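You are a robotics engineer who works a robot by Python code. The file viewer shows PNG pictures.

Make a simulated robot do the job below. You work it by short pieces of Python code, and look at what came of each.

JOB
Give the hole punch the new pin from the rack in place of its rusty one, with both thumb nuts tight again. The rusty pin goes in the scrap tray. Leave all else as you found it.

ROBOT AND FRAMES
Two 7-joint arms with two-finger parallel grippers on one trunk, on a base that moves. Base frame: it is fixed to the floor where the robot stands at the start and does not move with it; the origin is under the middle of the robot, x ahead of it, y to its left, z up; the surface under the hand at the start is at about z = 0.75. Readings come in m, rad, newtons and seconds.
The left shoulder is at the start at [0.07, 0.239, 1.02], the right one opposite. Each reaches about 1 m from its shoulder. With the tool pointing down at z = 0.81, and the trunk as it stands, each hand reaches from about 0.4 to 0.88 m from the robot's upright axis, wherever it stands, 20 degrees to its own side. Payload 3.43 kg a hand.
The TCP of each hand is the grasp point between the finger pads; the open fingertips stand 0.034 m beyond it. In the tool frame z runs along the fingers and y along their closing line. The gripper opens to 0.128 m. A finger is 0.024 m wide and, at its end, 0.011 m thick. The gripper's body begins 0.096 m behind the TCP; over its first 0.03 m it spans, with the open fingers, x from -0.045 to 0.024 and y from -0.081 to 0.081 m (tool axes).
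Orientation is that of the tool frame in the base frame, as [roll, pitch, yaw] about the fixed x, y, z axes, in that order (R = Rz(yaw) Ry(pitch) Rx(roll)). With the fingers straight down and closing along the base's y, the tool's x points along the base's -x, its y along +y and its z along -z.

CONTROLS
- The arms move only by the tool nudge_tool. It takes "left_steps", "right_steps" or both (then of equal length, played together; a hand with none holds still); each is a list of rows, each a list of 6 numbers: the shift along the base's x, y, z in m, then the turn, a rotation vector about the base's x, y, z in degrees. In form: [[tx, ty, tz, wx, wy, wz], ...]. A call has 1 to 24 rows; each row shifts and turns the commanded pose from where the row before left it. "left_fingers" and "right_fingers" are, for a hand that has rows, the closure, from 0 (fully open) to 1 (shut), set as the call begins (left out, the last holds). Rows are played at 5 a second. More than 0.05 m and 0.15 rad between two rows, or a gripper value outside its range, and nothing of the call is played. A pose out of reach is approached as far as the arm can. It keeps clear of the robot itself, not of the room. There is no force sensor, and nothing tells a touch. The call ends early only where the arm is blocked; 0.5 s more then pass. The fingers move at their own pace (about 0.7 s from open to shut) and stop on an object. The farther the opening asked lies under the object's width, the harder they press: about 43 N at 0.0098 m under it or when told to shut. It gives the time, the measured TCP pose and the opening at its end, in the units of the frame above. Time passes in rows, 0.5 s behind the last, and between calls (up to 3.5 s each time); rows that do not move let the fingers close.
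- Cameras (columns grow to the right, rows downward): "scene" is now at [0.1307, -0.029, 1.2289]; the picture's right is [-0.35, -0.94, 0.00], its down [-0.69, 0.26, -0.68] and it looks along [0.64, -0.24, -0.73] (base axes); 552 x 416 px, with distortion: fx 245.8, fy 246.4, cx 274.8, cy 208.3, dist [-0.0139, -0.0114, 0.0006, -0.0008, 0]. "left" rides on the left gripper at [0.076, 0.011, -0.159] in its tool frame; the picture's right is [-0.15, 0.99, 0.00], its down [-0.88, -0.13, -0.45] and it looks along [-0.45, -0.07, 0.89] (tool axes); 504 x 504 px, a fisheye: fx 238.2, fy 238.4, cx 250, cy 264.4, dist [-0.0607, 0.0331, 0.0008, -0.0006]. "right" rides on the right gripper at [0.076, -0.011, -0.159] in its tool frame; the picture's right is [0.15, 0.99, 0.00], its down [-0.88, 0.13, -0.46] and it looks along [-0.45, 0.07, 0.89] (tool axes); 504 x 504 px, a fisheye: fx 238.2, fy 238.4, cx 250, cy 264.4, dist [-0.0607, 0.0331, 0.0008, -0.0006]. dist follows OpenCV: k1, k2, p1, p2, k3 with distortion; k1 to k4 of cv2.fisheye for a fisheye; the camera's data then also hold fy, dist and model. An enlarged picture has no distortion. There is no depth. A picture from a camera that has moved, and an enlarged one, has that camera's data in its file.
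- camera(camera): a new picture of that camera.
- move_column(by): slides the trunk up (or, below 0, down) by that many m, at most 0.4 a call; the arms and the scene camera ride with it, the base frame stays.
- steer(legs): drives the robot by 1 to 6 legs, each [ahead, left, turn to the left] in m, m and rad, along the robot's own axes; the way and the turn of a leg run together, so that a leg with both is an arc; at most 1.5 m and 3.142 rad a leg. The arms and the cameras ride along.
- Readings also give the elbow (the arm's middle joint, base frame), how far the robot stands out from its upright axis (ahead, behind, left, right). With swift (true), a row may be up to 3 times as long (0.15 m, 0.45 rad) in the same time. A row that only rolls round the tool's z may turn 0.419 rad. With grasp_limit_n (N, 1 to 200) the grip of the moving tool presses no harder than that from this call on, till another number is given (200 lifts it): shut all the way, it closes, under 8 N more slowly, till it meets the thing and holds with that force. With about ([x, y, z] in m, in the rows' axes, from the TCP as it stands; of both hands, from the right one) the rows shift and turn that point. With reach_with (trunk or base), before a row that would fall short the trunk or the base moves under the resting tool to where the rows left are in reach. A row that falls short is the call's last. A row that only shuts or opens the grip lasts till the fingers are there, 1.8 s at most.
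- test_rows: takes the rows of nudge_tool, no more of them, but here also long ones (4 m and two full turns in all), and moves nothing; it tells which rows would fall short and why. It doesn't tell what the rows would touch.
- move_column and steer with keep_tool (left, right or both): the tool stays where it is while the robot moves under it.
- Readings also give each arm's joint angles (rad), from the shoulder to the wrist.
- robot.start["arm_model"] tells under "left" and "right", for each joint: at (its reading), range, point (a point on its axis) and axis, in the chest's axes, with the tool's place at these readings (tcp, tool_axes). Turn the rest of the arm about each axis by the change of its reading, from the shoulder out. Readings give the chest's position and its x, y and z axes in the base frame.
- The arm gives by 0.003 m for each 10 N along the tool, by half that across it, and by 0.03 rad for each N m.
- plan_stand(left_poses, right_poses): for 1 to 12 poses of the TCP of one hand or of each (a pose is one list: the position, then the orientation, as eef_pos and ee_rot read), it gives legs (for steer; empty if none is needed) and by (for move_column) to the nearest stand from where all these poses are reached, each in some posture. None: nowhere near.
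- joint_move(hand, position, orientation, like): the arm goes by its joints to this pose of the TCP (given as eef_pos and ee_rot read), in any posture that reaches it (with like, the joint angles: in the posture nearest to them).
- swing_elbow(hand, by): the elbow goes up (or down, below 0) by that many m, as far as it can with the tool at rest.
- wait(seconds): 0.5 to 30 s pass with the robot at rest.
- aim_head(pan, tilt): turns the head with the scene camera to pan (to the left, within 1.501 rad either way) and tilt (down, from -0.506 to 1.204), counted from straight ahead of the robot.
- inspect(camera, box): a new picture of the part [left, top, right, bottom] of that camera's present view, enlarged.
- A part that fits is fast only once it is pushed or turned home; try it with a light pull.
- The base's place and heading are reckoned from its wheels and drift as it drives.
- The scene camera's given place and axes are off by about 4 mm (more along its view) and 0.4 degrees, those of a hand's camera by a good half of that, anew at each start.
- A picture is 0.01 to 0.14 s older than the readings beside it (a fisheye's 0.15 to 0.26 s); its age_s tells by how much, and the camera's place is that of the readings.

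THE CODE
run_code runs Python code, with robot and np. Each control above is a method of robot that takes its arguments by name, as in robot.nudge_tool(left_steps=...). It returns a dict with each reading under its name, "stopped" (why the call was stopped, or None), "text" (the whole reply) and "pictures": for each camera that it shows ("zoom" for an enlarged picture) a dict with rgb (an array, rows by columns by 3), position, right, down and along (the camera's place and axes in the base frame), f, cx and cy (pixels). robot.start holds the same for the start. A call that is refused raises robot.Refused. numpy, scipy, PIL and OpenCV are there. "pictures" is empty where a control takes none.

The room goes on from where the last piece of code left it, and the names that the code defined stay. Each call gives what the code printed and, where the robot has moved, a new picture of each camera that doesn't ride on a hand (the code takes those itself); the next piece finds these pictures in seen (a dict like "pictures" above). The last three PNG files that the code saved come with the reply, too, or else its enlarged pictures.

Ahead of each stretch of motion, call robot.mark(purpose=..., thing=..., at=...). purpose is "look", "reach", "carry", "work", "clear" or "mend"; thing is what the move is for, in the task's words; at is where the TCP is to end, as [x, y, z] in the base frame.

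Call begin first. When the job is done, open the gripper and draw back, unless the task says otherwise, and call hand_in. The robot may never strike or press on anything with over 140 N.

Request:
begin()

```text
The code runs in /workdir/runs/start0.
time: 0.0
left_eef_pos: [0.6106, 0.1826, 0.9453]
left_ee_rot: [3.141, 0.0, -3.141]
left_opening: 0.1282
left_joint angles: [1.581, 0.565, -1.131, 1.681, 1.63, -2.012, 1.131]
left_elbow: [0.4492, 0.4446, 1.0364]
right_eef_pos: [0.461, -0.2468, 0.912]
right_ee_rot: [3.14, -0.001, -3.141]
right_opening: 0.1277
right_joint angles: [1.447, 0.84, -0.986, 2.222, -1.33, 2.009, -1.73]
right_elbow: [0.3768, -0.5384, 1.0018]
trunk travel left (down, up): [-0.5, 0.44]
robot x, y, heading: [0.001, -0.0012, -0.001]
stands out: [0.665, 0.299, 0.528, 0.623]
chest position: [0.0043, -0.0001, 1.0184]
chest axes: [[1.0, 0.0, -0.0042], [0.0, 1.0, 0.0004], [0.0042, -0.0004, 1.0]]
head pan, tilt: [-0.361, 0.817]
at 0 s; pictures: scene
```

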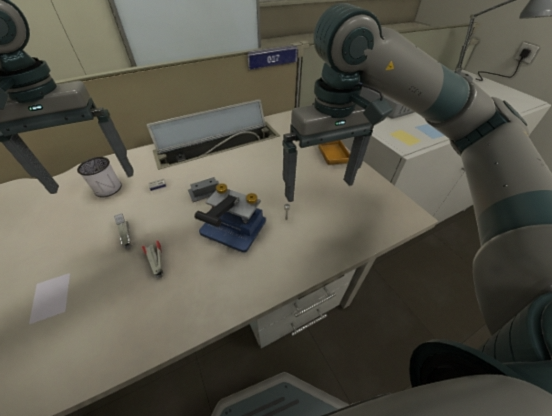

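```python
import numpy as np, json
from PIL import Image
print(robot.start.keys())
print(json.dumps(robot.start['arm_model'], default=lambda o: np.array(o).tolist()))
z=robot.inspect(camera='scene', box=[180,165,310,263])
print(z['text'])
p=z['pictures']['zoom']; print({k:v for k,v in p.items() if k!='rgb'}, p['rgb'].shape)
Image.fromarray(p['rgb']).save('z1.png')
for c in ['left','right']:
    r=robot.camera(camera=c); q=r['pictures'][c]; print({k:v for k,v in q.items() if k!='rgb'})
    Image.fromarray(q['rgb']).resize((1008,1008),Image.LANCZOS).save(c+'.png')
```

```text
dict_keys(['stopped', 'text', 'time', 'left_eef_pos', 'left_ee_rot', 'left_opening', 'left_joint angles', 'left_elbow', 'right_eef_pos', 'right_ee_rot', 'right_opening', 'right_joint angles', 'right_elbow', 'trunk travel left (down, up)', 'robot x, y, heading', 'stands out', 'chest position', 'chest axes', 'head pan, tilt', 'pictures', 'arm_model'])
{"left": {"at": [1.58179, 0.56566, -1.1308, 1.6811, 1.62996, -2.01167, 1.13045], "range": [[-1.15192, 2.96706], [-0.40143, 2.56563], [-2.56563, 2.56563], [0.03491, 2.51327], [-2.86234, 2.86234], [-2.00713, 2.00713], [-3.00197, 3.00197]], "point": [[0.0657, 0.1637, 0.0006], [0.0657, 0.2398, 0.0005], [0.1742, 0.3087, 0.0022], [0.4429, 0.4445, 0.0201], [0.5133, 0.3711, 0.0683], [0.6008, 0.1839, 0.1667], [0.6013, 0.1839, 0.1117]], "axis": [[0.0, -1.0, 0.0004], [-0.0152, 0.0004, 0.9999], [-0.8441, -0.536, -0.0126], [0.2421, -0.36, -0.901], [-0.3826, 0.818, -0.4296], [-0.9044, -0.4267, -0.0069], [-0.0076, 0.0, 1.0]], "slides": [false, false, false, false, false, false, false], "tcp": [0.6026, 0.1839, -0.0693], "tool_axes": [[-1.0, -0.0005, -0.0076], [-0.0005, 1.0, 0.0], [0.0076, 0.0, -1.0]]}, "right": {"at": [1.44653, 0.83881, -0.98559, 2.22163, -1.32959, 2.00957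, -1.73014], "range": [[-1.15192, 2.96706], [-0.40143, 2.56563], [-2.56563, 2.56563], [0.03491, 2.51327], [-2.86234, 2.86234], [-2.00713, 2.00713], [-3.00197, 3.00197]], "point": [[0.0657, -0.1629, 0.0007], [0.0657, -0.239, 0.0007], [0.151, -0.3347, -0.0095], [0.3722, -0.5395, -0.018], [0.4181, -0.4515, 0.0351], [0.4502, -0.2469, 0.1325], [0.4506, -0.2469, 0.0775]], "axis": [[0.0, -1.0, 0.0004], [-0.1197, -0.0004, -0.9928], [0.6635, -0.7439, -0.0797], [-0.3081, -0.3688, 0.877], [0.1404, 0.8941, 0.4253], [-0.9873, 0.1587, -0.0076], [0.0076, -0.0007, -1.0]], "slides": [false, false, false, false, false, false, false], "tcp": [0.452, -0.247, -0.1035], "tool_axes": [[-1.0, 0.0, -0.0076], [0.0, 1.0, -0.0007], [0.0076, -0.0007, -1.0]]}}
4.24 times; it has an f, cx and cy of its own
{'position': array([ 0.1307, -0.029 ,  1.2289]), 'right': array([-0.3531, -0.9356,  0.0011]), 'down': array([-0.685 ,  0.2577, -0.6815]), 'along': array([ 0.6373, -0.2414, -0.7318]), 'f': 1041.1, 'cx': 402.3, 'cy': 184.5, 'age_s': 0.022} (417, 552, 3)
{'position': array([0.5351, 0.1951, 1.1061]), 'right': array([0.146 , 0.9893, 0.0017]), 'down': array([ 0.8808, -0.1307,  0.4551]), 'along': array([ 0.4504, -0.065 , -0.8905]), 'f': 238.2, 'cx': 250.0, 'cy': 264.4, 'fy': 238.4, 'dist': array([-0.0607,  0.0331,  0.0008, -0.0006]), 'model': 'fisheye', 'age_s': 0.22}
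{'position': array([ 0.3832, -0.2603,  1.0705]), 'right': array([-1.469e-01,  9.891e-01, -5.000e-04]), 'down': array([0.881 , 0.131 , 0.4547]), 'along': array([ 0.4498,  0.0664, -0.8907]), 'f': 238.2, 'cx': 250.0, 'cy': 264.4, 'fy': 238.4, 'dist': array([-0.0607,  0.0331,  0.0008, -0.0006]), 'model': 'fisheye', 'age_s': 0.224}
at 0 s; pictures: z1.png, left.png, right.png
```

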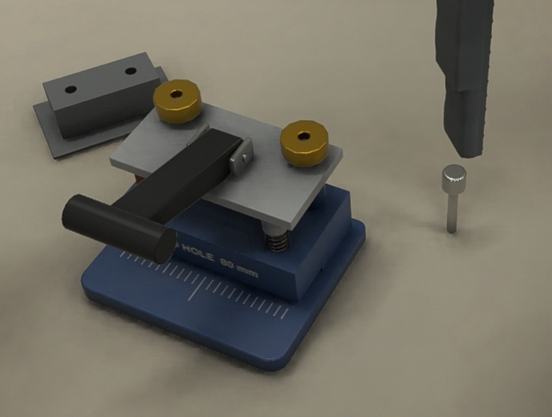

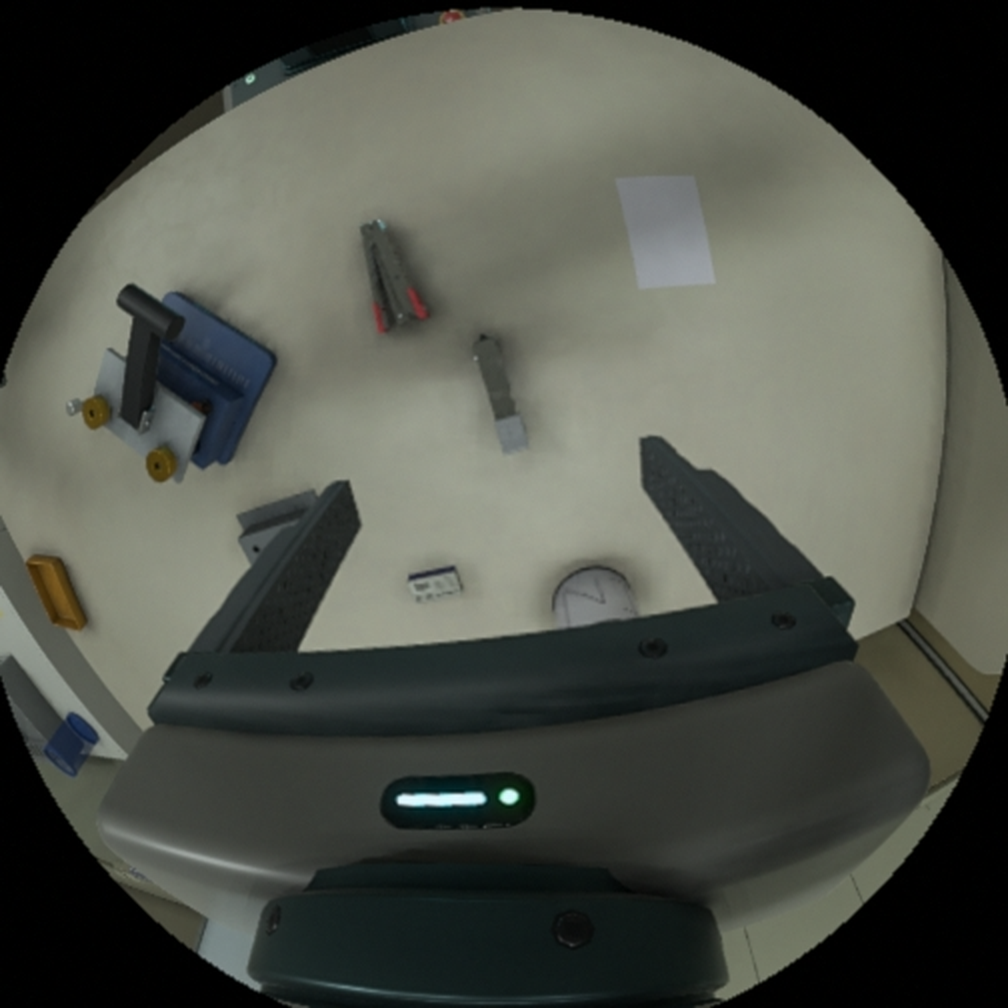

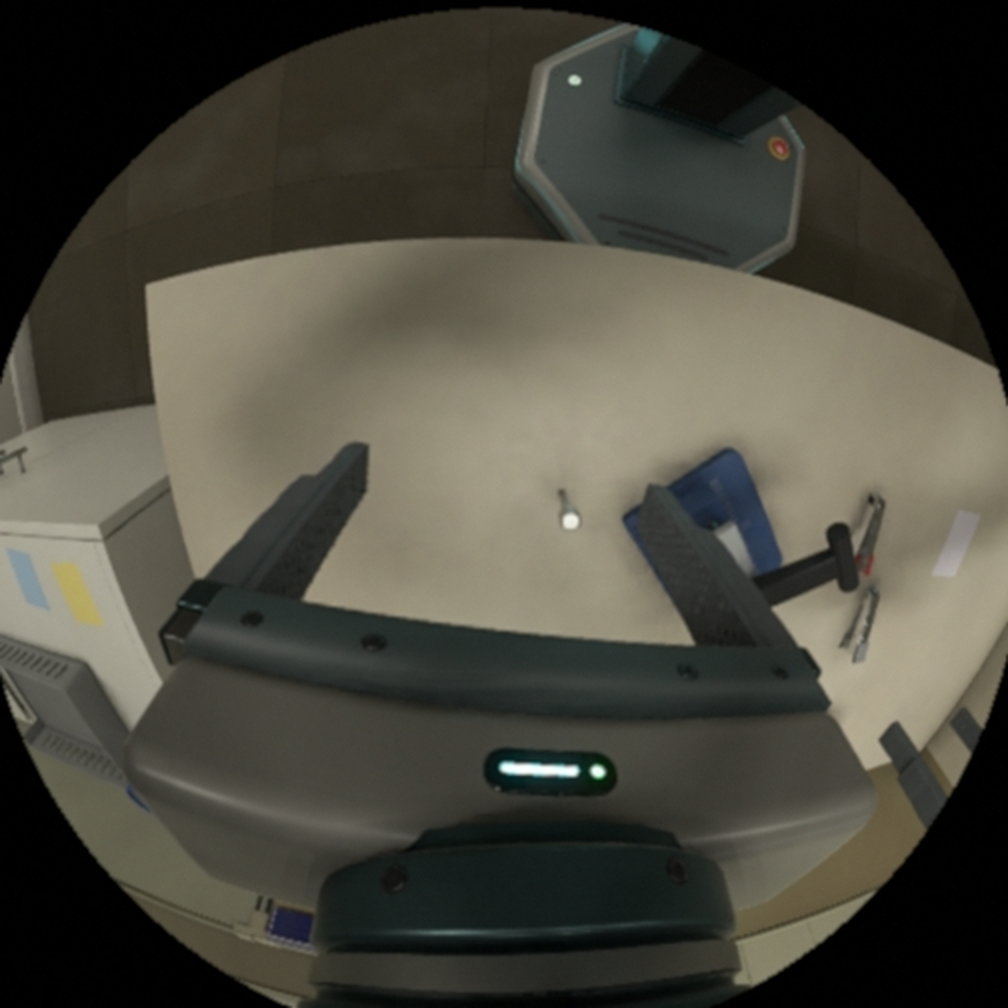

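```python
import pickle
def zoom(cam,box,name,scale=2):
    z=robot.inspect(camera=cam, box=box); p=z['pictures']['zoom']
    im=Image.fromarray(p['rgb']); im=im.resize((im.width*scale,im.height*scale),Image.LANCZOS); im.save(name+'.png')
    print(name,p['rgb'].shape,{k:(np.round(v,4).tolist() if not isinstance(v,str) else v) for k,v in p.items() if k!='rgb'})
    return p
Z={}
Z['s1']=zoom('scene',[185,175,277,244],'s1')
Z['s2']=zoom('scene',[250,180,342,249],'s2')
Z['l1']=zoom('left',[20,130,150,260],'l1')
```

```text
s1 (417, 552, 3) {'position': [0.1307, -0.029, 1.2289], 'right': [-0.3531, -0.9356, 0.0011], 'down': [-0.685, 0.2577, -0.6815], 'along': [0.6373, -0.2414, -0.7318], 'f': 1471.8, 'cx': 538.7, 'cy': 201.4, 'age_s': 0.022}
s2 (417, 552, 3) {'position': [0.1307, -0.029, 1.2289], 'right': [-0.3531, -0.9356, 0.0011], 'down': [-0.685, 0.2577, -0.6815], 'along': [0.6373, -0.2414, -0.7318], 'f': 1473.2, 'cx': 148.5, 'cy': 171.2, 'age_s': 0.022}
l1 (504, 504, 3) {'position': [0.5351, 0.1951, 1.1061], 'right': [0.146, 0.9893, 0.0017], 'down': [0.8808, -0.1307, 0.4551], 'along': [0.4504, -0.065, -0.8905], 'f': 237.2, 'cx': 508.6, 'cy': 508.6, 'age_s': 0.22}
at 0 s; pictures: s1.png, s2.png, l1.png
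```

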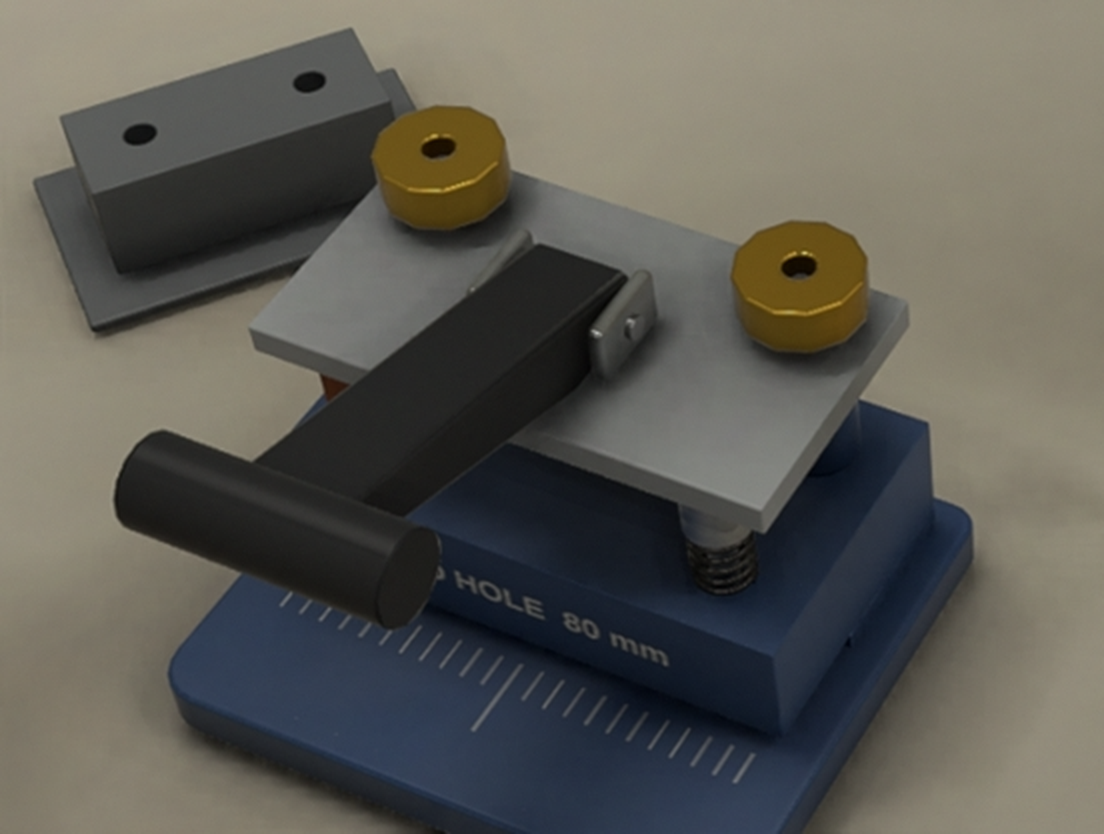

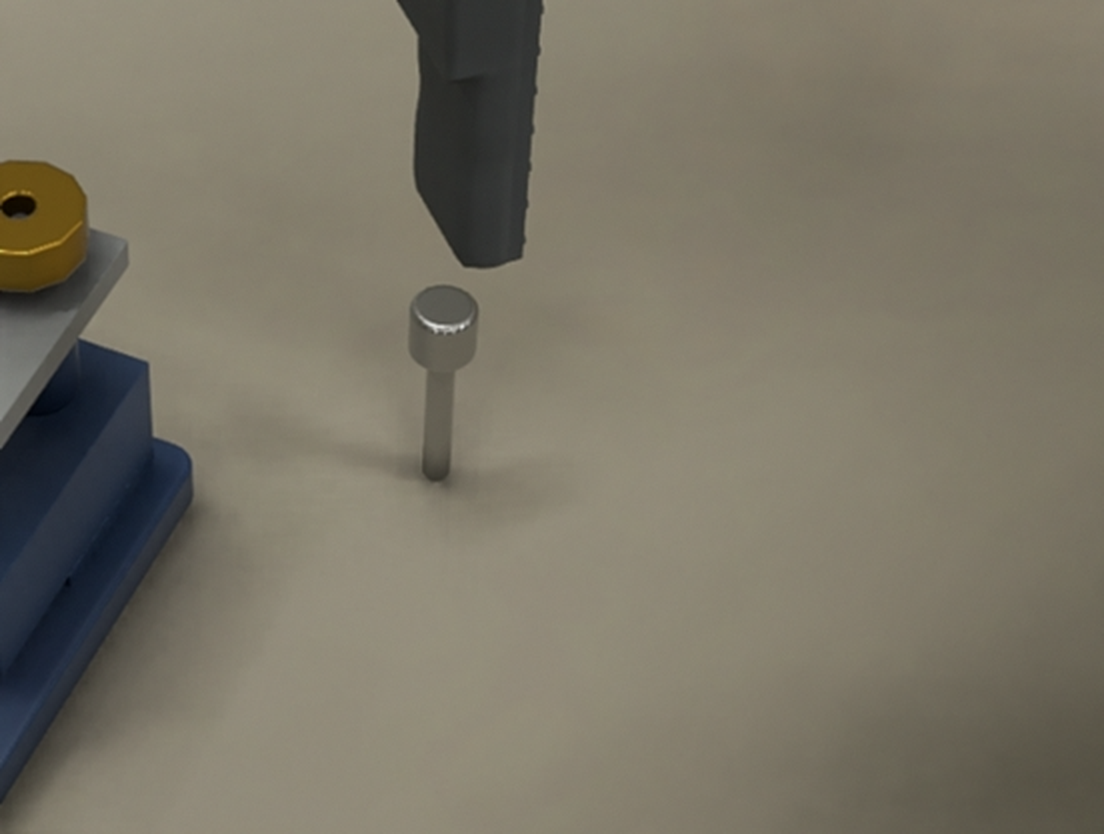

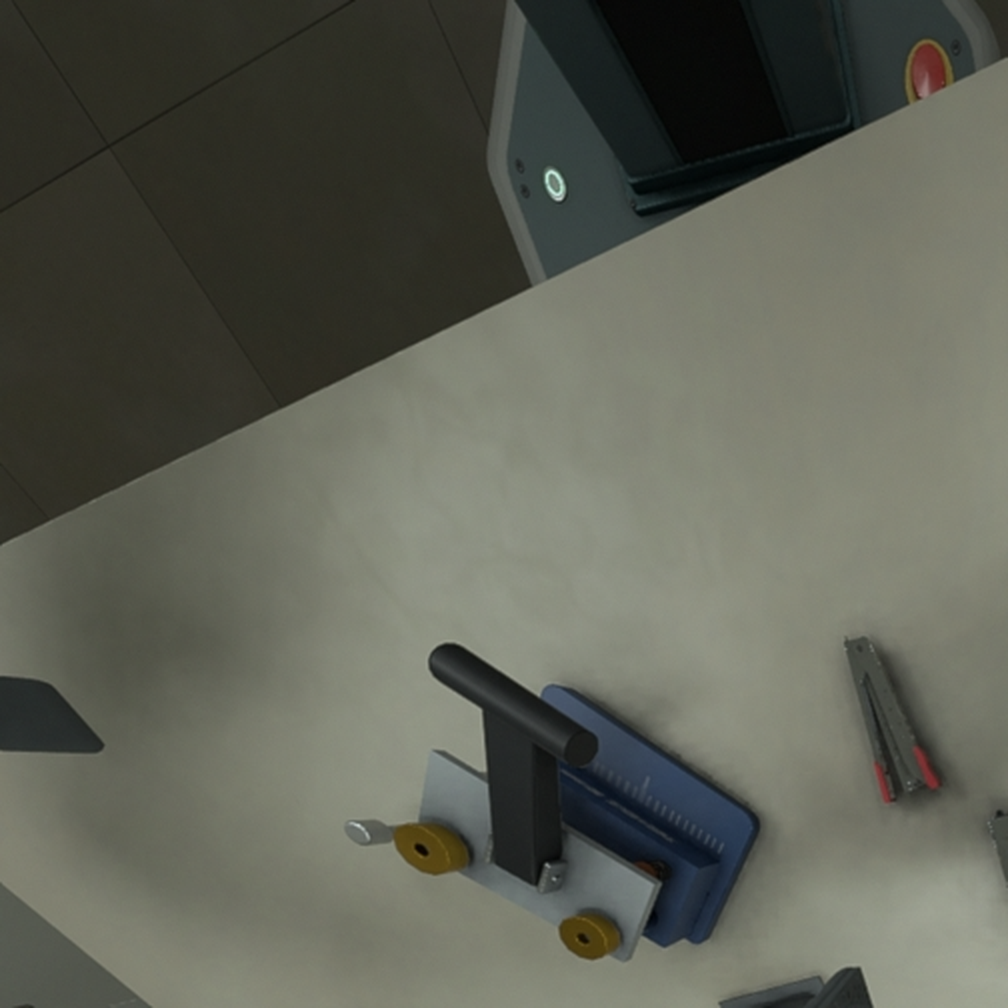

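```python
Z['s3']=zoom('scene',[290,110,400,193],'s3')
Z['r1']=zoom('right',[255,205,375,325],'r1')
Z['s4']=zoom('scene',[60,120,260,270],'s4')
```

```text
s3 (417, 552, 3) {'position': [0.1307, -0.029, 1.2289], 'right': [-0.3531, -0.9356, 0.0011], 'down': [-0.685, 0.2577, -0.6815], 'along': [0.6373, -0.2414, -0.7318], 'f': 1219.1, 'cx': -75.4, 'cy': 492.0, 'age_s': 0.022}
r1 (504, 504, 3) {'position': [0.3832, -0.2603, 1.0705], 'right': [-0.1469, 0.9891, -0.0005], 'down': [0.881, 0.131, 0.4547], 'along': [0.4498, 0.0664, -0.8907], 'f': 860.3, 'cx': -18.4, 'cy': 249.2, 'age_s': 0.224}
s4 (417, 552, 3) {'position': [0.1307, -0.029, 1.2289], 'right': [-0.3531, -0.9356, 0.0011], 'down': [-0.685, 0.2577, -0.6815], 'along': [0.6373, -0.2414, -0.7318], 'f': 663.2, 'cx': 591.9, 'cy': 245.7, 'age_s': 0.022}
at 0 s; pictures: s3.png, r1.png, s4.png
```

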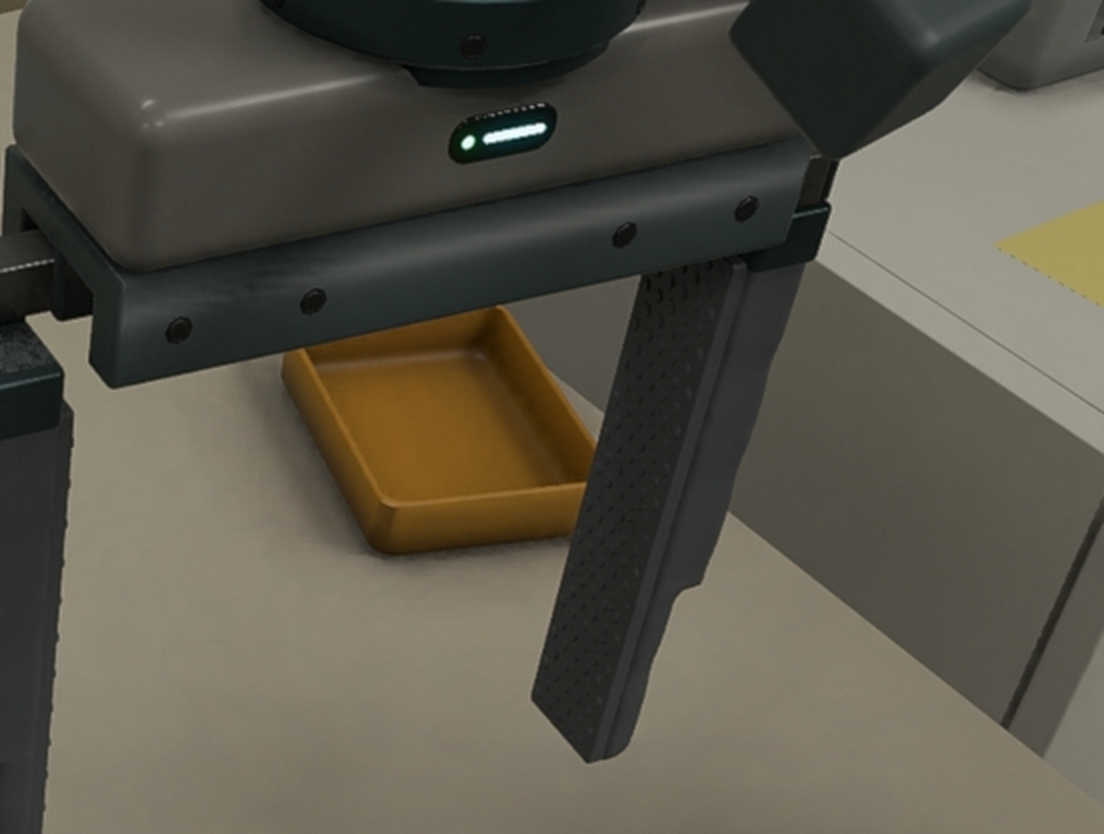

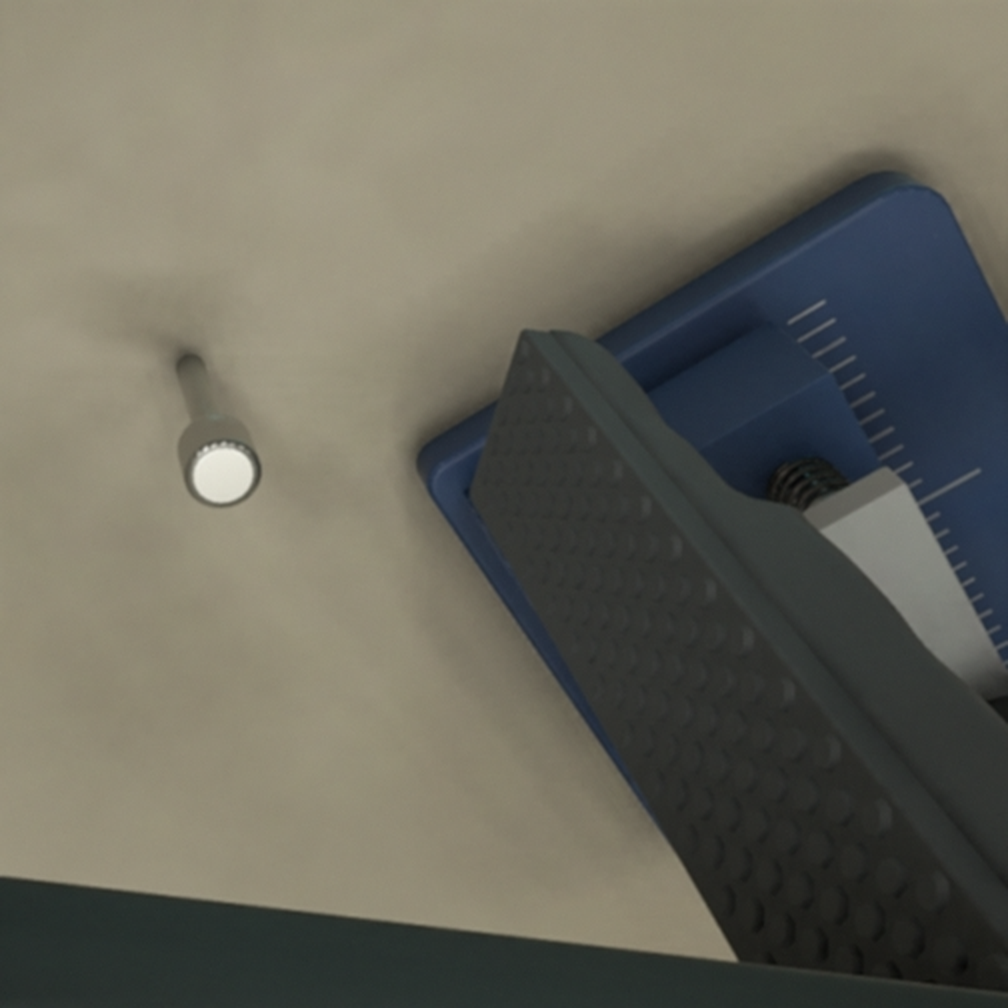

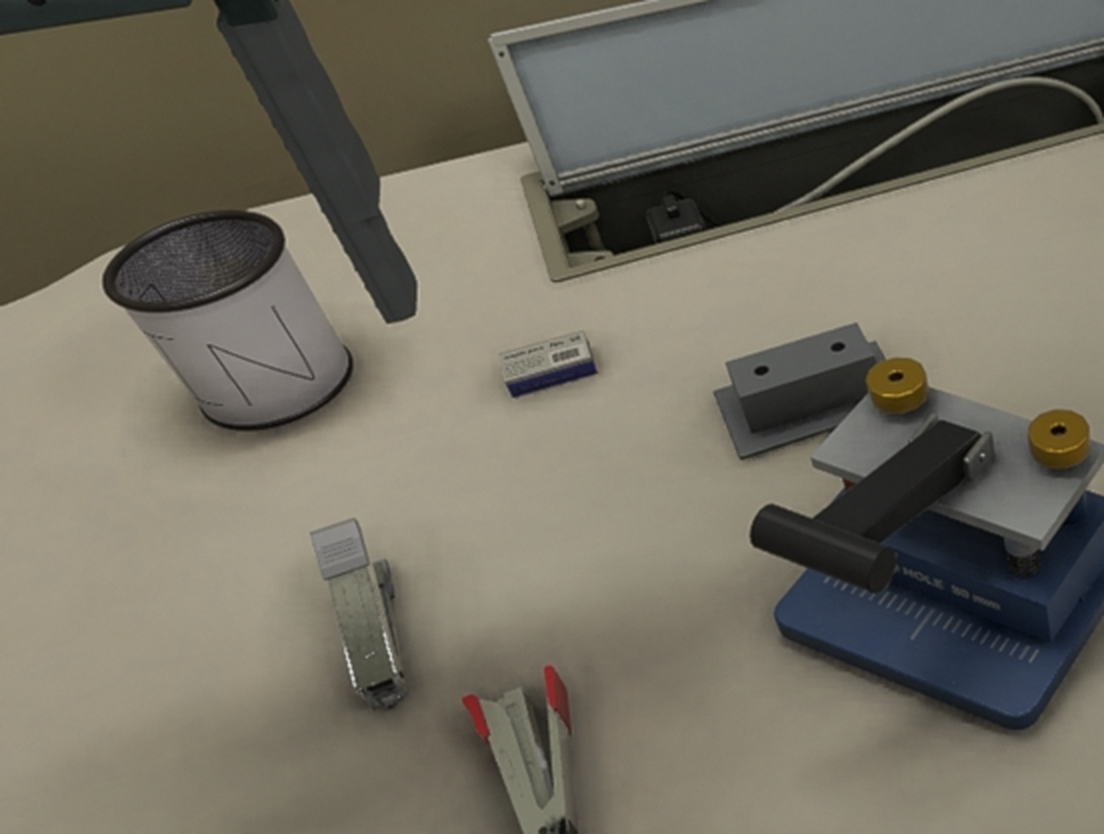

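```python
def ray(p,u,v,s=2):
    u=(u+0.5)/s-0.5; v=(v+0.5)/s-0.5
    d=np.array(p['along'])+np.array(p['right'])*(u-p['cx'])/p['f']+np.array(p['down'])*(v-p['cy'])/p['f']
    return np.array(p['position'],float), d/np.linalg.norm(d)
def tri(*rays):
    A=np.zeros((3,3));b=np.zeros(3)
    for o,d in rays:
        M=np.eye(3)-np.outer(d,d);A+=M;b+=M@o
    x=np.linalg.solve(A,b)
    return x,[round(float(np.linalg.norm(np.cross(x-o,d)))*1000,1) for o,d in rays]
def onz(r,z):
    o,d=r; return o+d*(z-o[2])/d[2]
def proj(p,X,s=2):
    v=np.array(X)-np.array(p['position']); zc=v@np.array(p['along'])
    u=p['cx']+p['f']*(v@np.array(p['right']))/zc; w=p['cy']+p['f']*(v@np.array(p['down']))/zc
    return np.array([(u+0.5)*s-0.5,(w+0.5)*s-0.5])
np.set_printoptions(precision=4,suppress=True,linewidth=150)
S1,S2,L1,R1=Z['s1'],Z['s2'],Z['l1'],Z['r1']
print('nutL',tri(ray(S1,438,147),ray(L1,583,938)))
print('nutR',tri(ray(S1,799,265),ray(L1,421,849)))
print('plate FR',tri(ray(S1,762,511),ray(L1,437,750),ray(R1,903,484)))
print('plate FL',tri(ray(S1,250,327),ray(L1,662,882)))
print('pin top',tri(ray(S2,444,305),ray(L1,357,832),ray(R1,223,475)))
print('pin top',tri(ray(S2,444,305),ray(R1,223,475)))
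print('pin bot',tri(ray(S2,436,472),ray(R1,190,363)))
print('block FR top',tri(ray(S1,775,655),ray(R1,829,375)))
print('block FR bot',tri(ray(S1,781,735),ray(R1,772,323)))
print('block FL top',onz(ray(L1,720,863),0.785))
print('handle R',tri(ray(S1,408,576),ray(L1,440,660)))
print('handle L',tri(ray(S1,140,478),ray(L1,581,748)))
```

```text
nutL (array([ 0.5807, -0.0649,  0.8392]), [1.4, 1.4])
nutR (array([ 0.5227, -0.1215,  0.8402]), [1.4, 1.4])
plate FR (array([ 0.4798, -0.0977,  0.8263]), [2.9, 0.5, 2.7])
plate FL (array([ 0.5603, -0.02  ,  0.8214]), [0.7, 0.7])
pin top (array([ 0.5058, -0.1993,  0.802 ]), [3.8, 1.6, 3.1])
pin top (array([ 0.5031, -0.1989,  0.8048]), [3.2, 3.2])
pin bot (array([ 0.5034, -0.1988,  0.7533]), [3.6, 3.6])
block FR top (array([ 0.4743, -0.0958,  0.7924]), [3.3, 3.3])
block FR bot (array([ 0.4744, -0.0951,  0.7672]), [3.2, 3.2])
block FL top [ 0.5572 -0.0035  0.785 ]
handle R (array([ 0.4564, -0.0366,  0.8596]), [1.7, 1.7])
handle L (array([0.4947, 0.0016, 0.8576]), [1.1, 1.1])
at 0 s; pictures: none, as the robot has not moved
```

```python
Z['rf']=zoom('right',[150,150,360,360],'rf')
Z['rfa']=zoom('right',[140,200,230,290],'rfa')
Z['rfb']=zoom('right',[290,215,380,305],'rfb')
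```

```text
rf (504, 504, 3) {'position': [0.3832, -0.2603, 1.0705], 'right': [-0.1469, 0.9891, -0.0005], 'down': [0.881, 0.131, 0.4547], 'along': [0.4498, 0.0664, -0.8907], 'f': 474.5, 'cx': 237.5, 'cy': 278.3, 'age_s': 0.224}
rfa (504, 504, 3) {'position': [0.3832, -0.2603, 1.0705], 'right': [-0.1469, 0.9891, -0.0005], 'down': [0.881, 0.131, 0.4547], 'along': [0.4498, 0.0664, -0.8907], 'f': 1154.1, 'cx': 601.1, 'cy': 359.8, 'age_s': 0.224}
rfb (504, 504, 3) {'position': [0.3832, -0.2603, 1.0705], 'right': [-0.1469, 0.9891, -0.0005], 'down': [0.881, 0.131, 0.4547], 'along': [0.4498, 0.0664, -0.8907], 'f': 1091.3, 'cx': -185.4, 'cy': 275.6, 'age_s': 0.224}
at 0 s; pictures: rf.png, rfa.png, rfb.png
```

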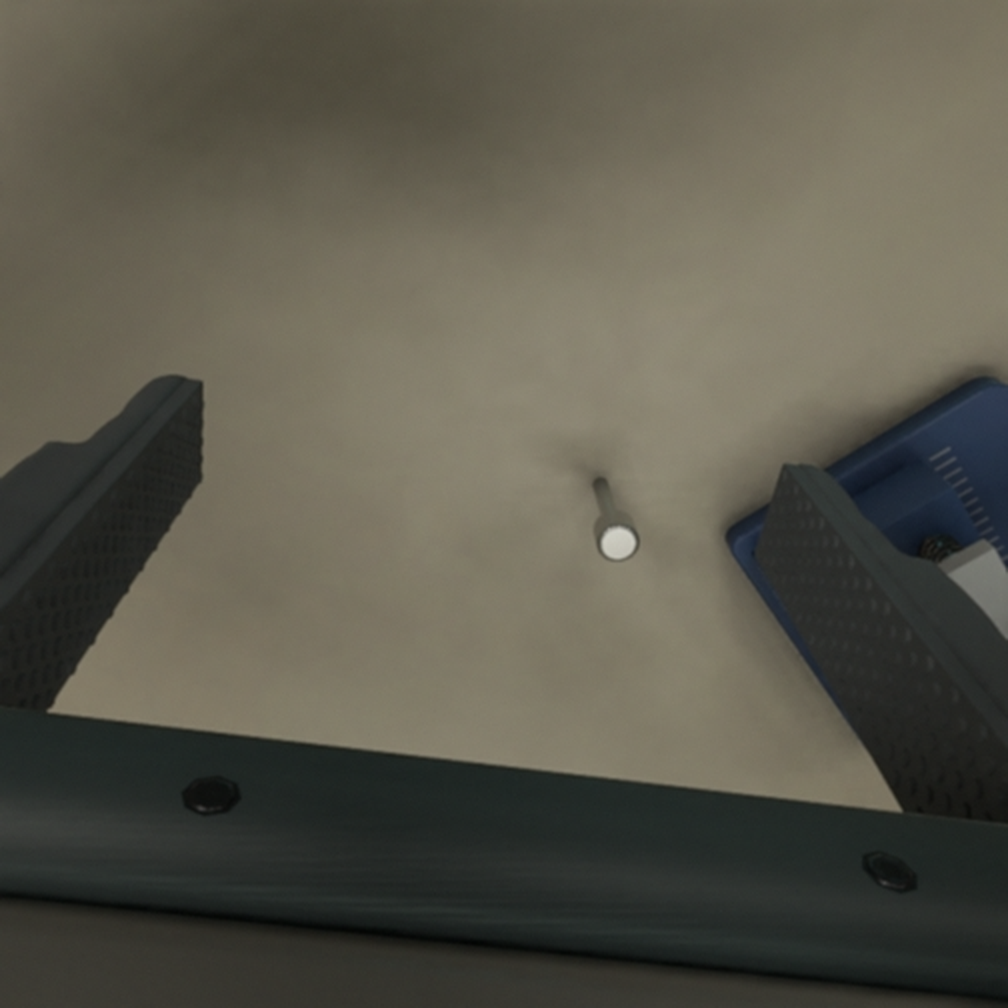

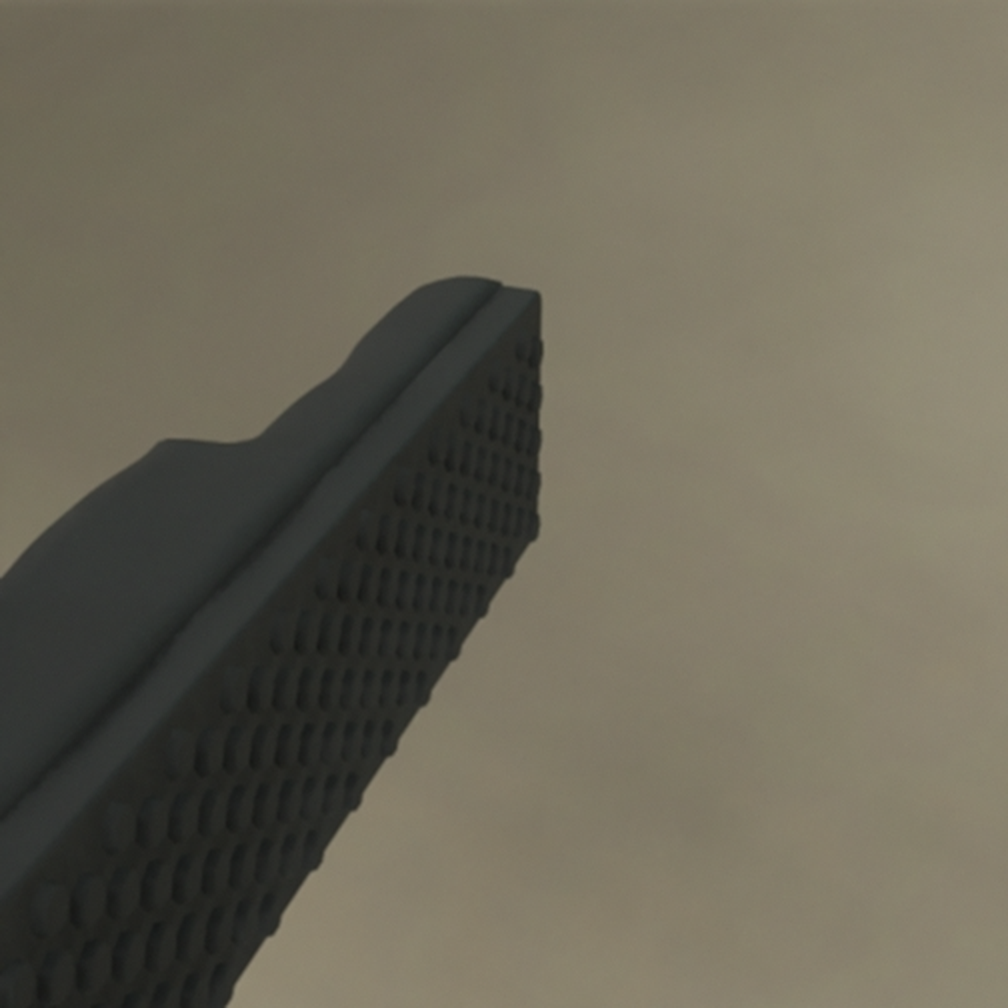

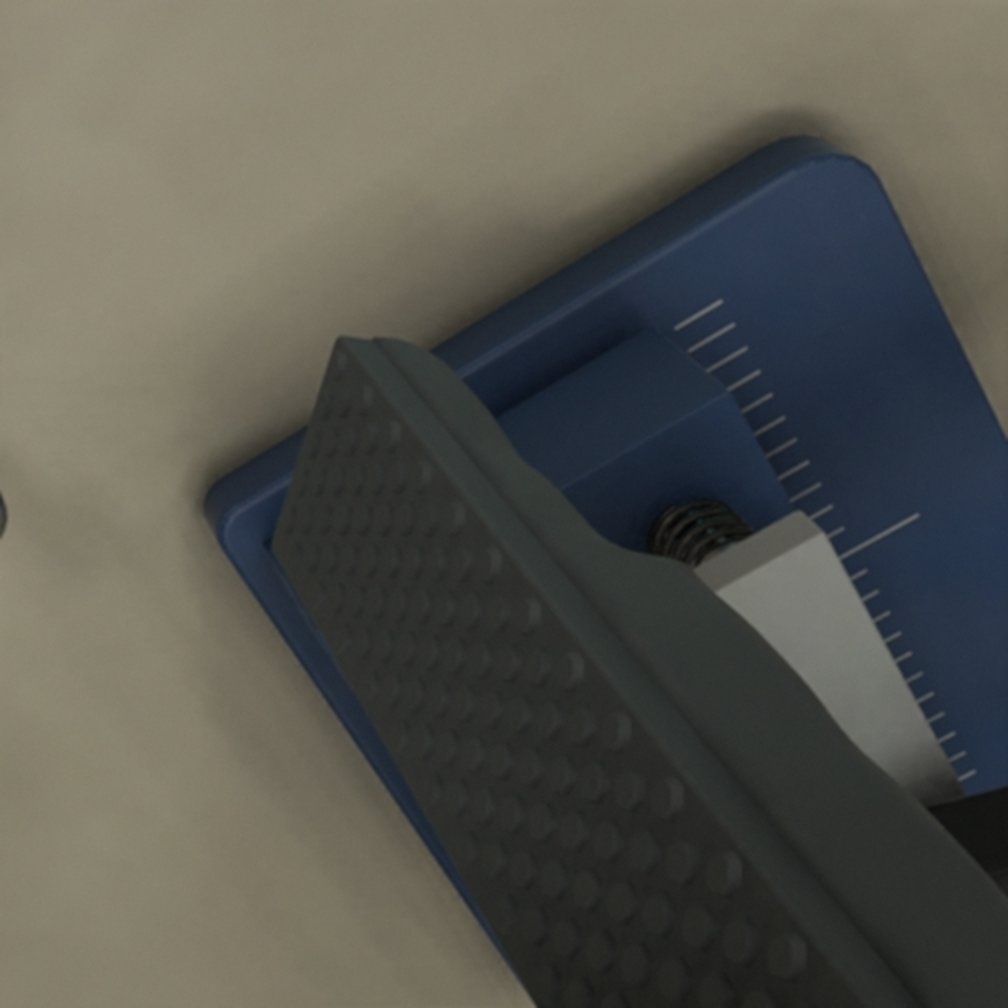

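```python
from scipy.spatial.transform import Rotation as Rot
st=robot.start
def pose(r,h): return np.array(r[h+'_eef_pos'],float), Rot.from_euler('xyz',r[h+'_ee_rot']).as_matrix()
def camR(p): 
    M=np.array([p['right'],p['down'],p['along']],float).T
    u,s,vt=np.linalg.svd(M); return u@vt
for h,p in (('right',Z['rf']),('left',Z['l1'])):
    t,R=pose(st,h); print(h,R.T@(np.array(p['position'])-t),'\n',(R.T@camR(p)).T)
t,R=pose(st,'right')
for nm,uv in (('rfa',(540,292)),('rfa',(537,535)),('rfb',(340,336)),('rfb',(270,544))):
    o,d=ray(Z[nm],*uv); o=R.T@(o-t); d=R.T@d
    print(nm,onz((o,d),0.034))
print(repr(st['right_eef_pos']),repr(st['right_ee_rot']),repr(Z['rf']['position']))
Z['lfa']=zoom('left',[135,215,225,305],'lfa')
Z['lfb']=zoom('left',[285,195,375,285],'lfb')
Z['s5']=zoom('scene',[10,140,150,245],'s5')
print(robot.camera(camera='right')['text'])
```

```text
right [ 0.078  -0.0132 -0.1584] 
 [[ 0.1463  0.9892  0.0022]
 [-0.8806  0.1312 -0.4553]
 [-0.4507  0.0647  0.8903]]
left [ 0.0755  0.0126 -0.1608] 
 [[-0.1466  0.9892 -0.0011]
 [-0.8807 -0.131  -0.4551]
 [-0.4504 -0.0658  0.8904]]
rfa [ 0.0129 -0.0613  0.034 ]
rfa [-0.0098 -0.0612  0.034 ]
rfb [0.013  0.0636 0.034 ]
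rfb [-0.0093  0.0632  0.034 ]
[0.461, -0.2468, 0.912] [3.14, -0.001, -3.141] array([ 0.3832, -0.2603,  1.0705])
lfa (504, 504, 3) {'position': [0.5351, 0.1951, 1.1061], 'right': [0.146, 0.9893, 0.0017], 'down': [0.8808, -0.1307, 0.4551], 'along': [0.4504, -0.065, -0.8905], 'f': 1154.1, 'cx': 625.6, 'cy': 276.6, 'age_s': 0.22}
lfb (504, 504, 3) {'position': [0.5351, 0.1951, 1.1061], 'right': [0.146, 0.9893, 0.0017], 'down': [0.8808, -0.1307, 0.4551], 'along': [0.4504, -0.065, -0.8905], 'f': 1086.0, 'cx': -161.5, 'cy': 383.7, 'age_s': 0.22}
s5 (417, 552, 3) {'position': [0.1307, -0.029, 1.2289], 'right': [-0.3531, -0.9356, 0.0011], 'down': [-0.685, 0.2577, -0.6815], 'along': [0.6373, -0.2414, -0.7318], 'f': 906.8, 'cx': 1013.8, 'cy': 269.9, 'age_s': 0.022}
taken
at 0 s; pictures: lfa.png, lfb.png, s5.png
```

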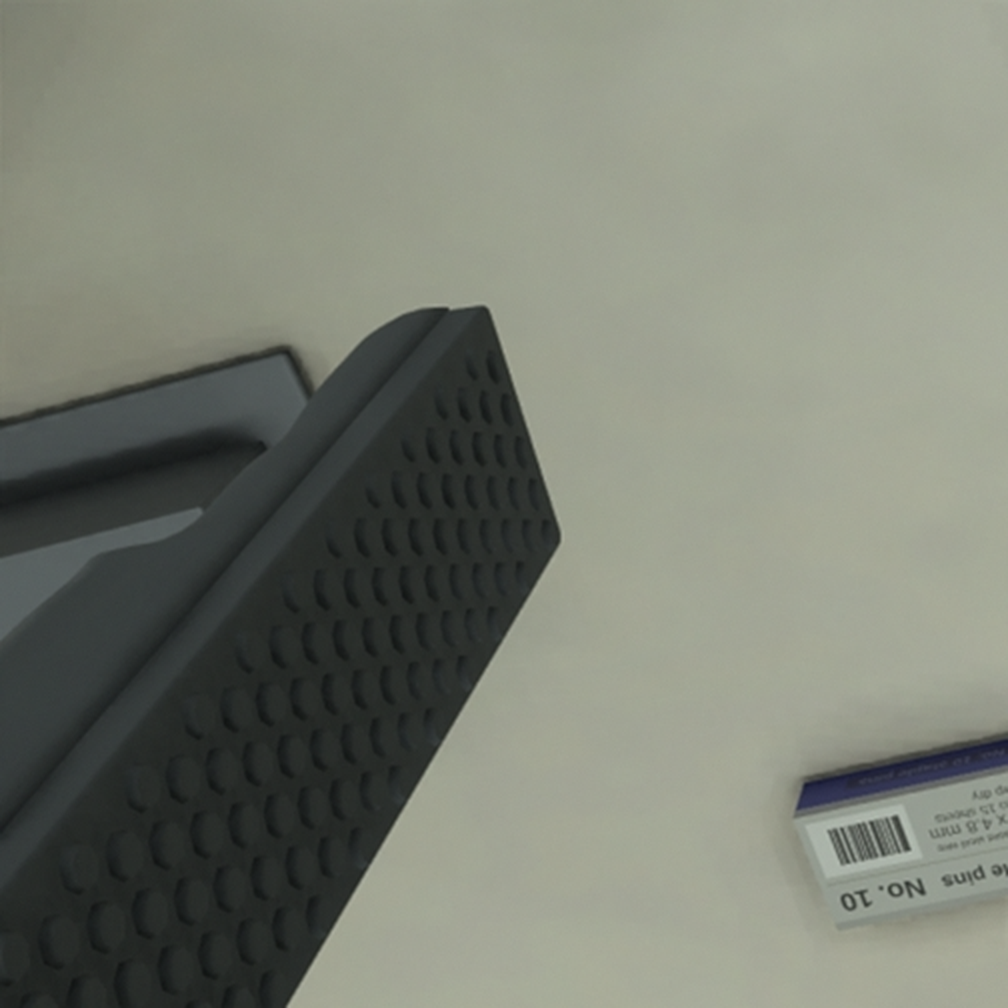

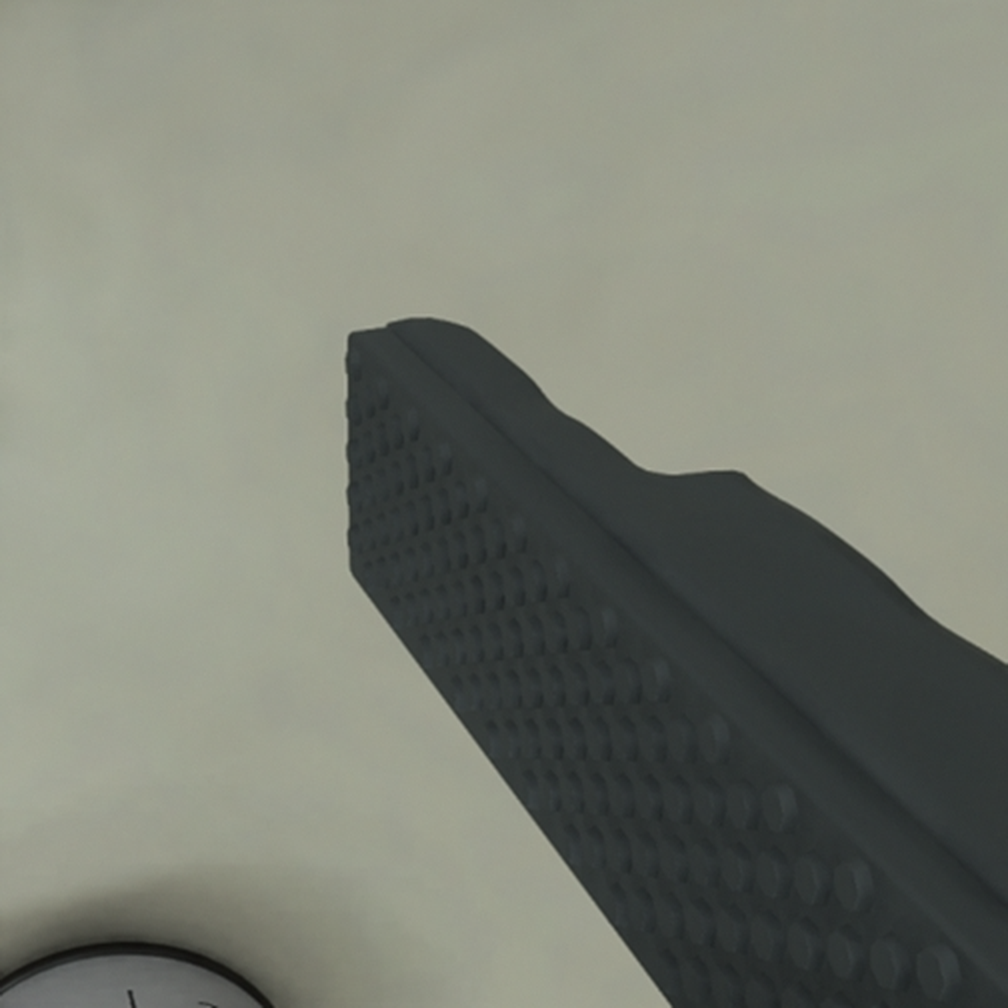

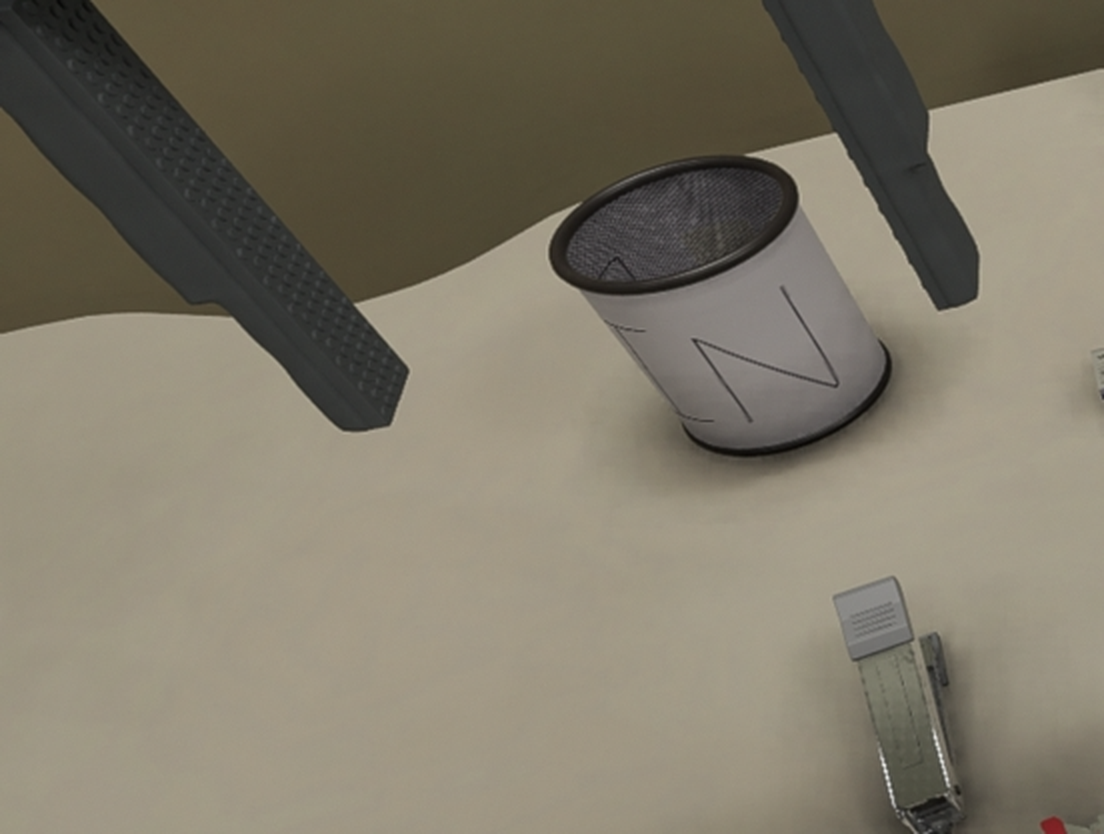

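```python
from scipy.optimize import least_squares
def uvn(p,u,v,s=2):
    u=(u+0.5)/s-0.5; v=(v+0.5)/s-0.5
    return np.array([(u-p['cx'])/p['f'],(v-p['cy'])/p['f']])
for k,p in Z.items():
    p['cam']={'s':'scene','l':'left','r':'right'}[k[0]]; p['rd']=st
OBS=[]  # (picture key, point name, u, v, sigma px)
def ob(k,**kw):
    for n,uv in kw.items(): OBS.append((k,n,uv[0],uv[1],uv[2] if len(uv)>2 else 2.0))
ob('rfa',Fr_pm=(540,292),Fr_mm=(537,535,4)); ob('rfb',Fr_pp=(340,336),Fr_mp=(270,544,3))
ob('lfa',Fl_pm=(486,306),Fl_mm=(561,540)); ob('lfb',Fl_pp=(350,333),Fl_mp=(352,572,3))
ob('s5',Fl_pp=(390,425),Fl_mp=(409,371),Fl_pm=(941,309,3)); ob('s3',Fr_pm=(589,762),Fr_mm=(532,698)); ob('s2',Fr_pp=(524,257,3))
ob('s1',nutL=(438,147),nutR=(799,265),plFR=(762,511),plFL=(250,327),blFR=(775,655),blFRb=(781,735),mid0=(474,730),tickR=(735,782))
ob('l1',nutL=(583,938,1.5),nutR=(421,849,1.5),plFR=(437,750,1.5),plFL=(662,882,1.5),pinT=(357,832,1.5),mid0=(646,776))
ob('s2',pinT=(444,305),pinB=(436,472,3)); ob('r1',pinT=(223,475),pinB=(190,363,3),plFR=(903,484),blFR=(829,375),blFRb=(772,323,4),mid0=(979,471),tickR=(824,301))
ob('s4',rackFR=(885,376,50),boxA=(511,396,2)); ob('lfa',boxA=(1100,720,1e4))
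OBS=[o for o in OBS if o[1] not in('rackFR','boxA')]
CAM0={}
for h,k in (('right','rf'),('left','l1')):
    t,R=pose(st,h); CAM0[h]=(R.T@(np.array(Z[k]['position'])-t),R.T@camR(Z[k]))
def campose(p,cal):
    c=p['cam']; d=cal[c]
    Rc=camR(p); o=np.array(p['position'],float)
    return o+Rc@d[:3], Rc@Rot.from_rotvec(d[3:]).as_matrix()
def fingerpt(n,rd,w,zt,dy=0):
    h={'r':'right','l':'left'}[n[1]]; t,R=pose(rd,h); s={'p':1,'m':-1}
    return t+R@np.array([s[n[3]]*w/2,s[n[4]]*(rd[h+'_opening']/2+dy),zt])
names=sorted({o[1] for o in OBS if o[1][0]!='F'})
X0=np.array([tri(*[ray(Z[o[0]],o[2],o[3]) for o in OBS if o[1]==n])[0] for n in names])
def unpack(x):
    cal={'scene':x[0:6],'left':x[6:12],'right':x[12:18]}
    return cal,x[18],x[19],dict(zip(names,x[20:].reshape(-1,3)))
def res(x):
    cal,w,zt,P=unpack(x); r=[]
    for k,n,u,v,sg in OBS:
        p=Z[k]; o,Rc=campose(p,cal)
        X=fingerpt(n,p['rd'],w,zt) if n[0]=='F' else P[n]
        q=Rc.T@(X-o)
        if n[0]=='F': sg=np.hypot(sg,0.0005/q[2]*p['f']*2)
        r+=list((q[:2]/q[2]-uvn(p,u,v))*p['f']*2/sg)
    r+=list(x[0:6]/np.array([.004,.004,.006,.007,.007,.007]))
    for a in (6,12): r+=list(x[a:a+6]/np.array([.0025,.0025,.0035,.0045,.0045,.0045]))
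    r+=[(w-0.023)/0.001,(zt-0.034)/0.0007,(np.linalg.norm(P['nutL']-P['nutR'])-0.08)/0.002,(P['nutL'][2]-P['nutR'][2])/0.0005,(P['plFL'][2]-P['plFR'][2])/0.0005]
    return np.array(r)
x0=np.r_[np.zeros(18),0.023,0.034,X0.ravel()]
sol=least_squares(res,x0,x_scale=0.001); cal,w,zt,P=unpack(sol.x)
print(cal,w,zt); 
for n in P: print(n,P[n])
r=res(sol.x); print(np.round(r[:2*len(OBS)].reshape(-1,2).T,1)); print(np.linalg.norm(P['nutL']-P['nutR']),np.linalg.norm(P['plFL']-P['plFR']))
```

```text
{'scene': array([-0.006 , -0.0038,  0.0046,  0.0004, -0.0032, -0.0001]), 'left': array([ 0.0002, -0.0008,  0.005 , -0.0022, -0.0004, -0.0017]), 'right': array([-0.0019,  0.0014, -0.004 , -0.0019,  0.0026, -0.0002])} 0.023000603727694614 0.03402172260178927
blFR [ 0.4787 -0.0917  0.7923]
blFRb [ 0.4788 -0.0911  0.7671]
mid0 [ 0.5041 -0.0361  0.7634]
nutL [ 0.5823 -0.0584  0.8431]
nutR [ 0.526  -0.1147  0.8431]
pinB [ 0.5101 -0.1959  0.7499]
pinT [ 0.5103 -0.196   0.8011]
plFL [ 0.5629 -0.0149  0.8265]
plFR [ 0.4838 -0.0935  0.8267]
tickR [ 0.4745 -0.0803  0.7625]
[[-0.1 -0.3 -0.3  0.2  0.5  0.3 -0.1 -0.2  0.3  0.6 -1.5 -0.6 -0.6  1.1  0.   0.1 -0.5 -0.7 -0.4  0.   0.8  0.2  0.2  0.2 -0.6 -2.   0.1  1.7  0.6
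   0.2  0.3  0.1 -0.4 -0.2  0.   0.5  0.1]
 [-0.2 -0.5  0.   0.4 -0.6 -1.   0.4  0.1 -0.1 -1.   0.3  0.  -0.4 -0.8 -0.2 -0.2  0.7  1.  -0.4  0.  -0.6  0.2 -0.4 -0.3  0.2  2.2 -0.1  0.   0.3
   0.2  0.5  0.2  0.3 -0.5  0.1 -0.4  0.2]]
0.07958689044237591 0.11152462386913152
at 0 s; pictures: none, as the robot has not moved
```

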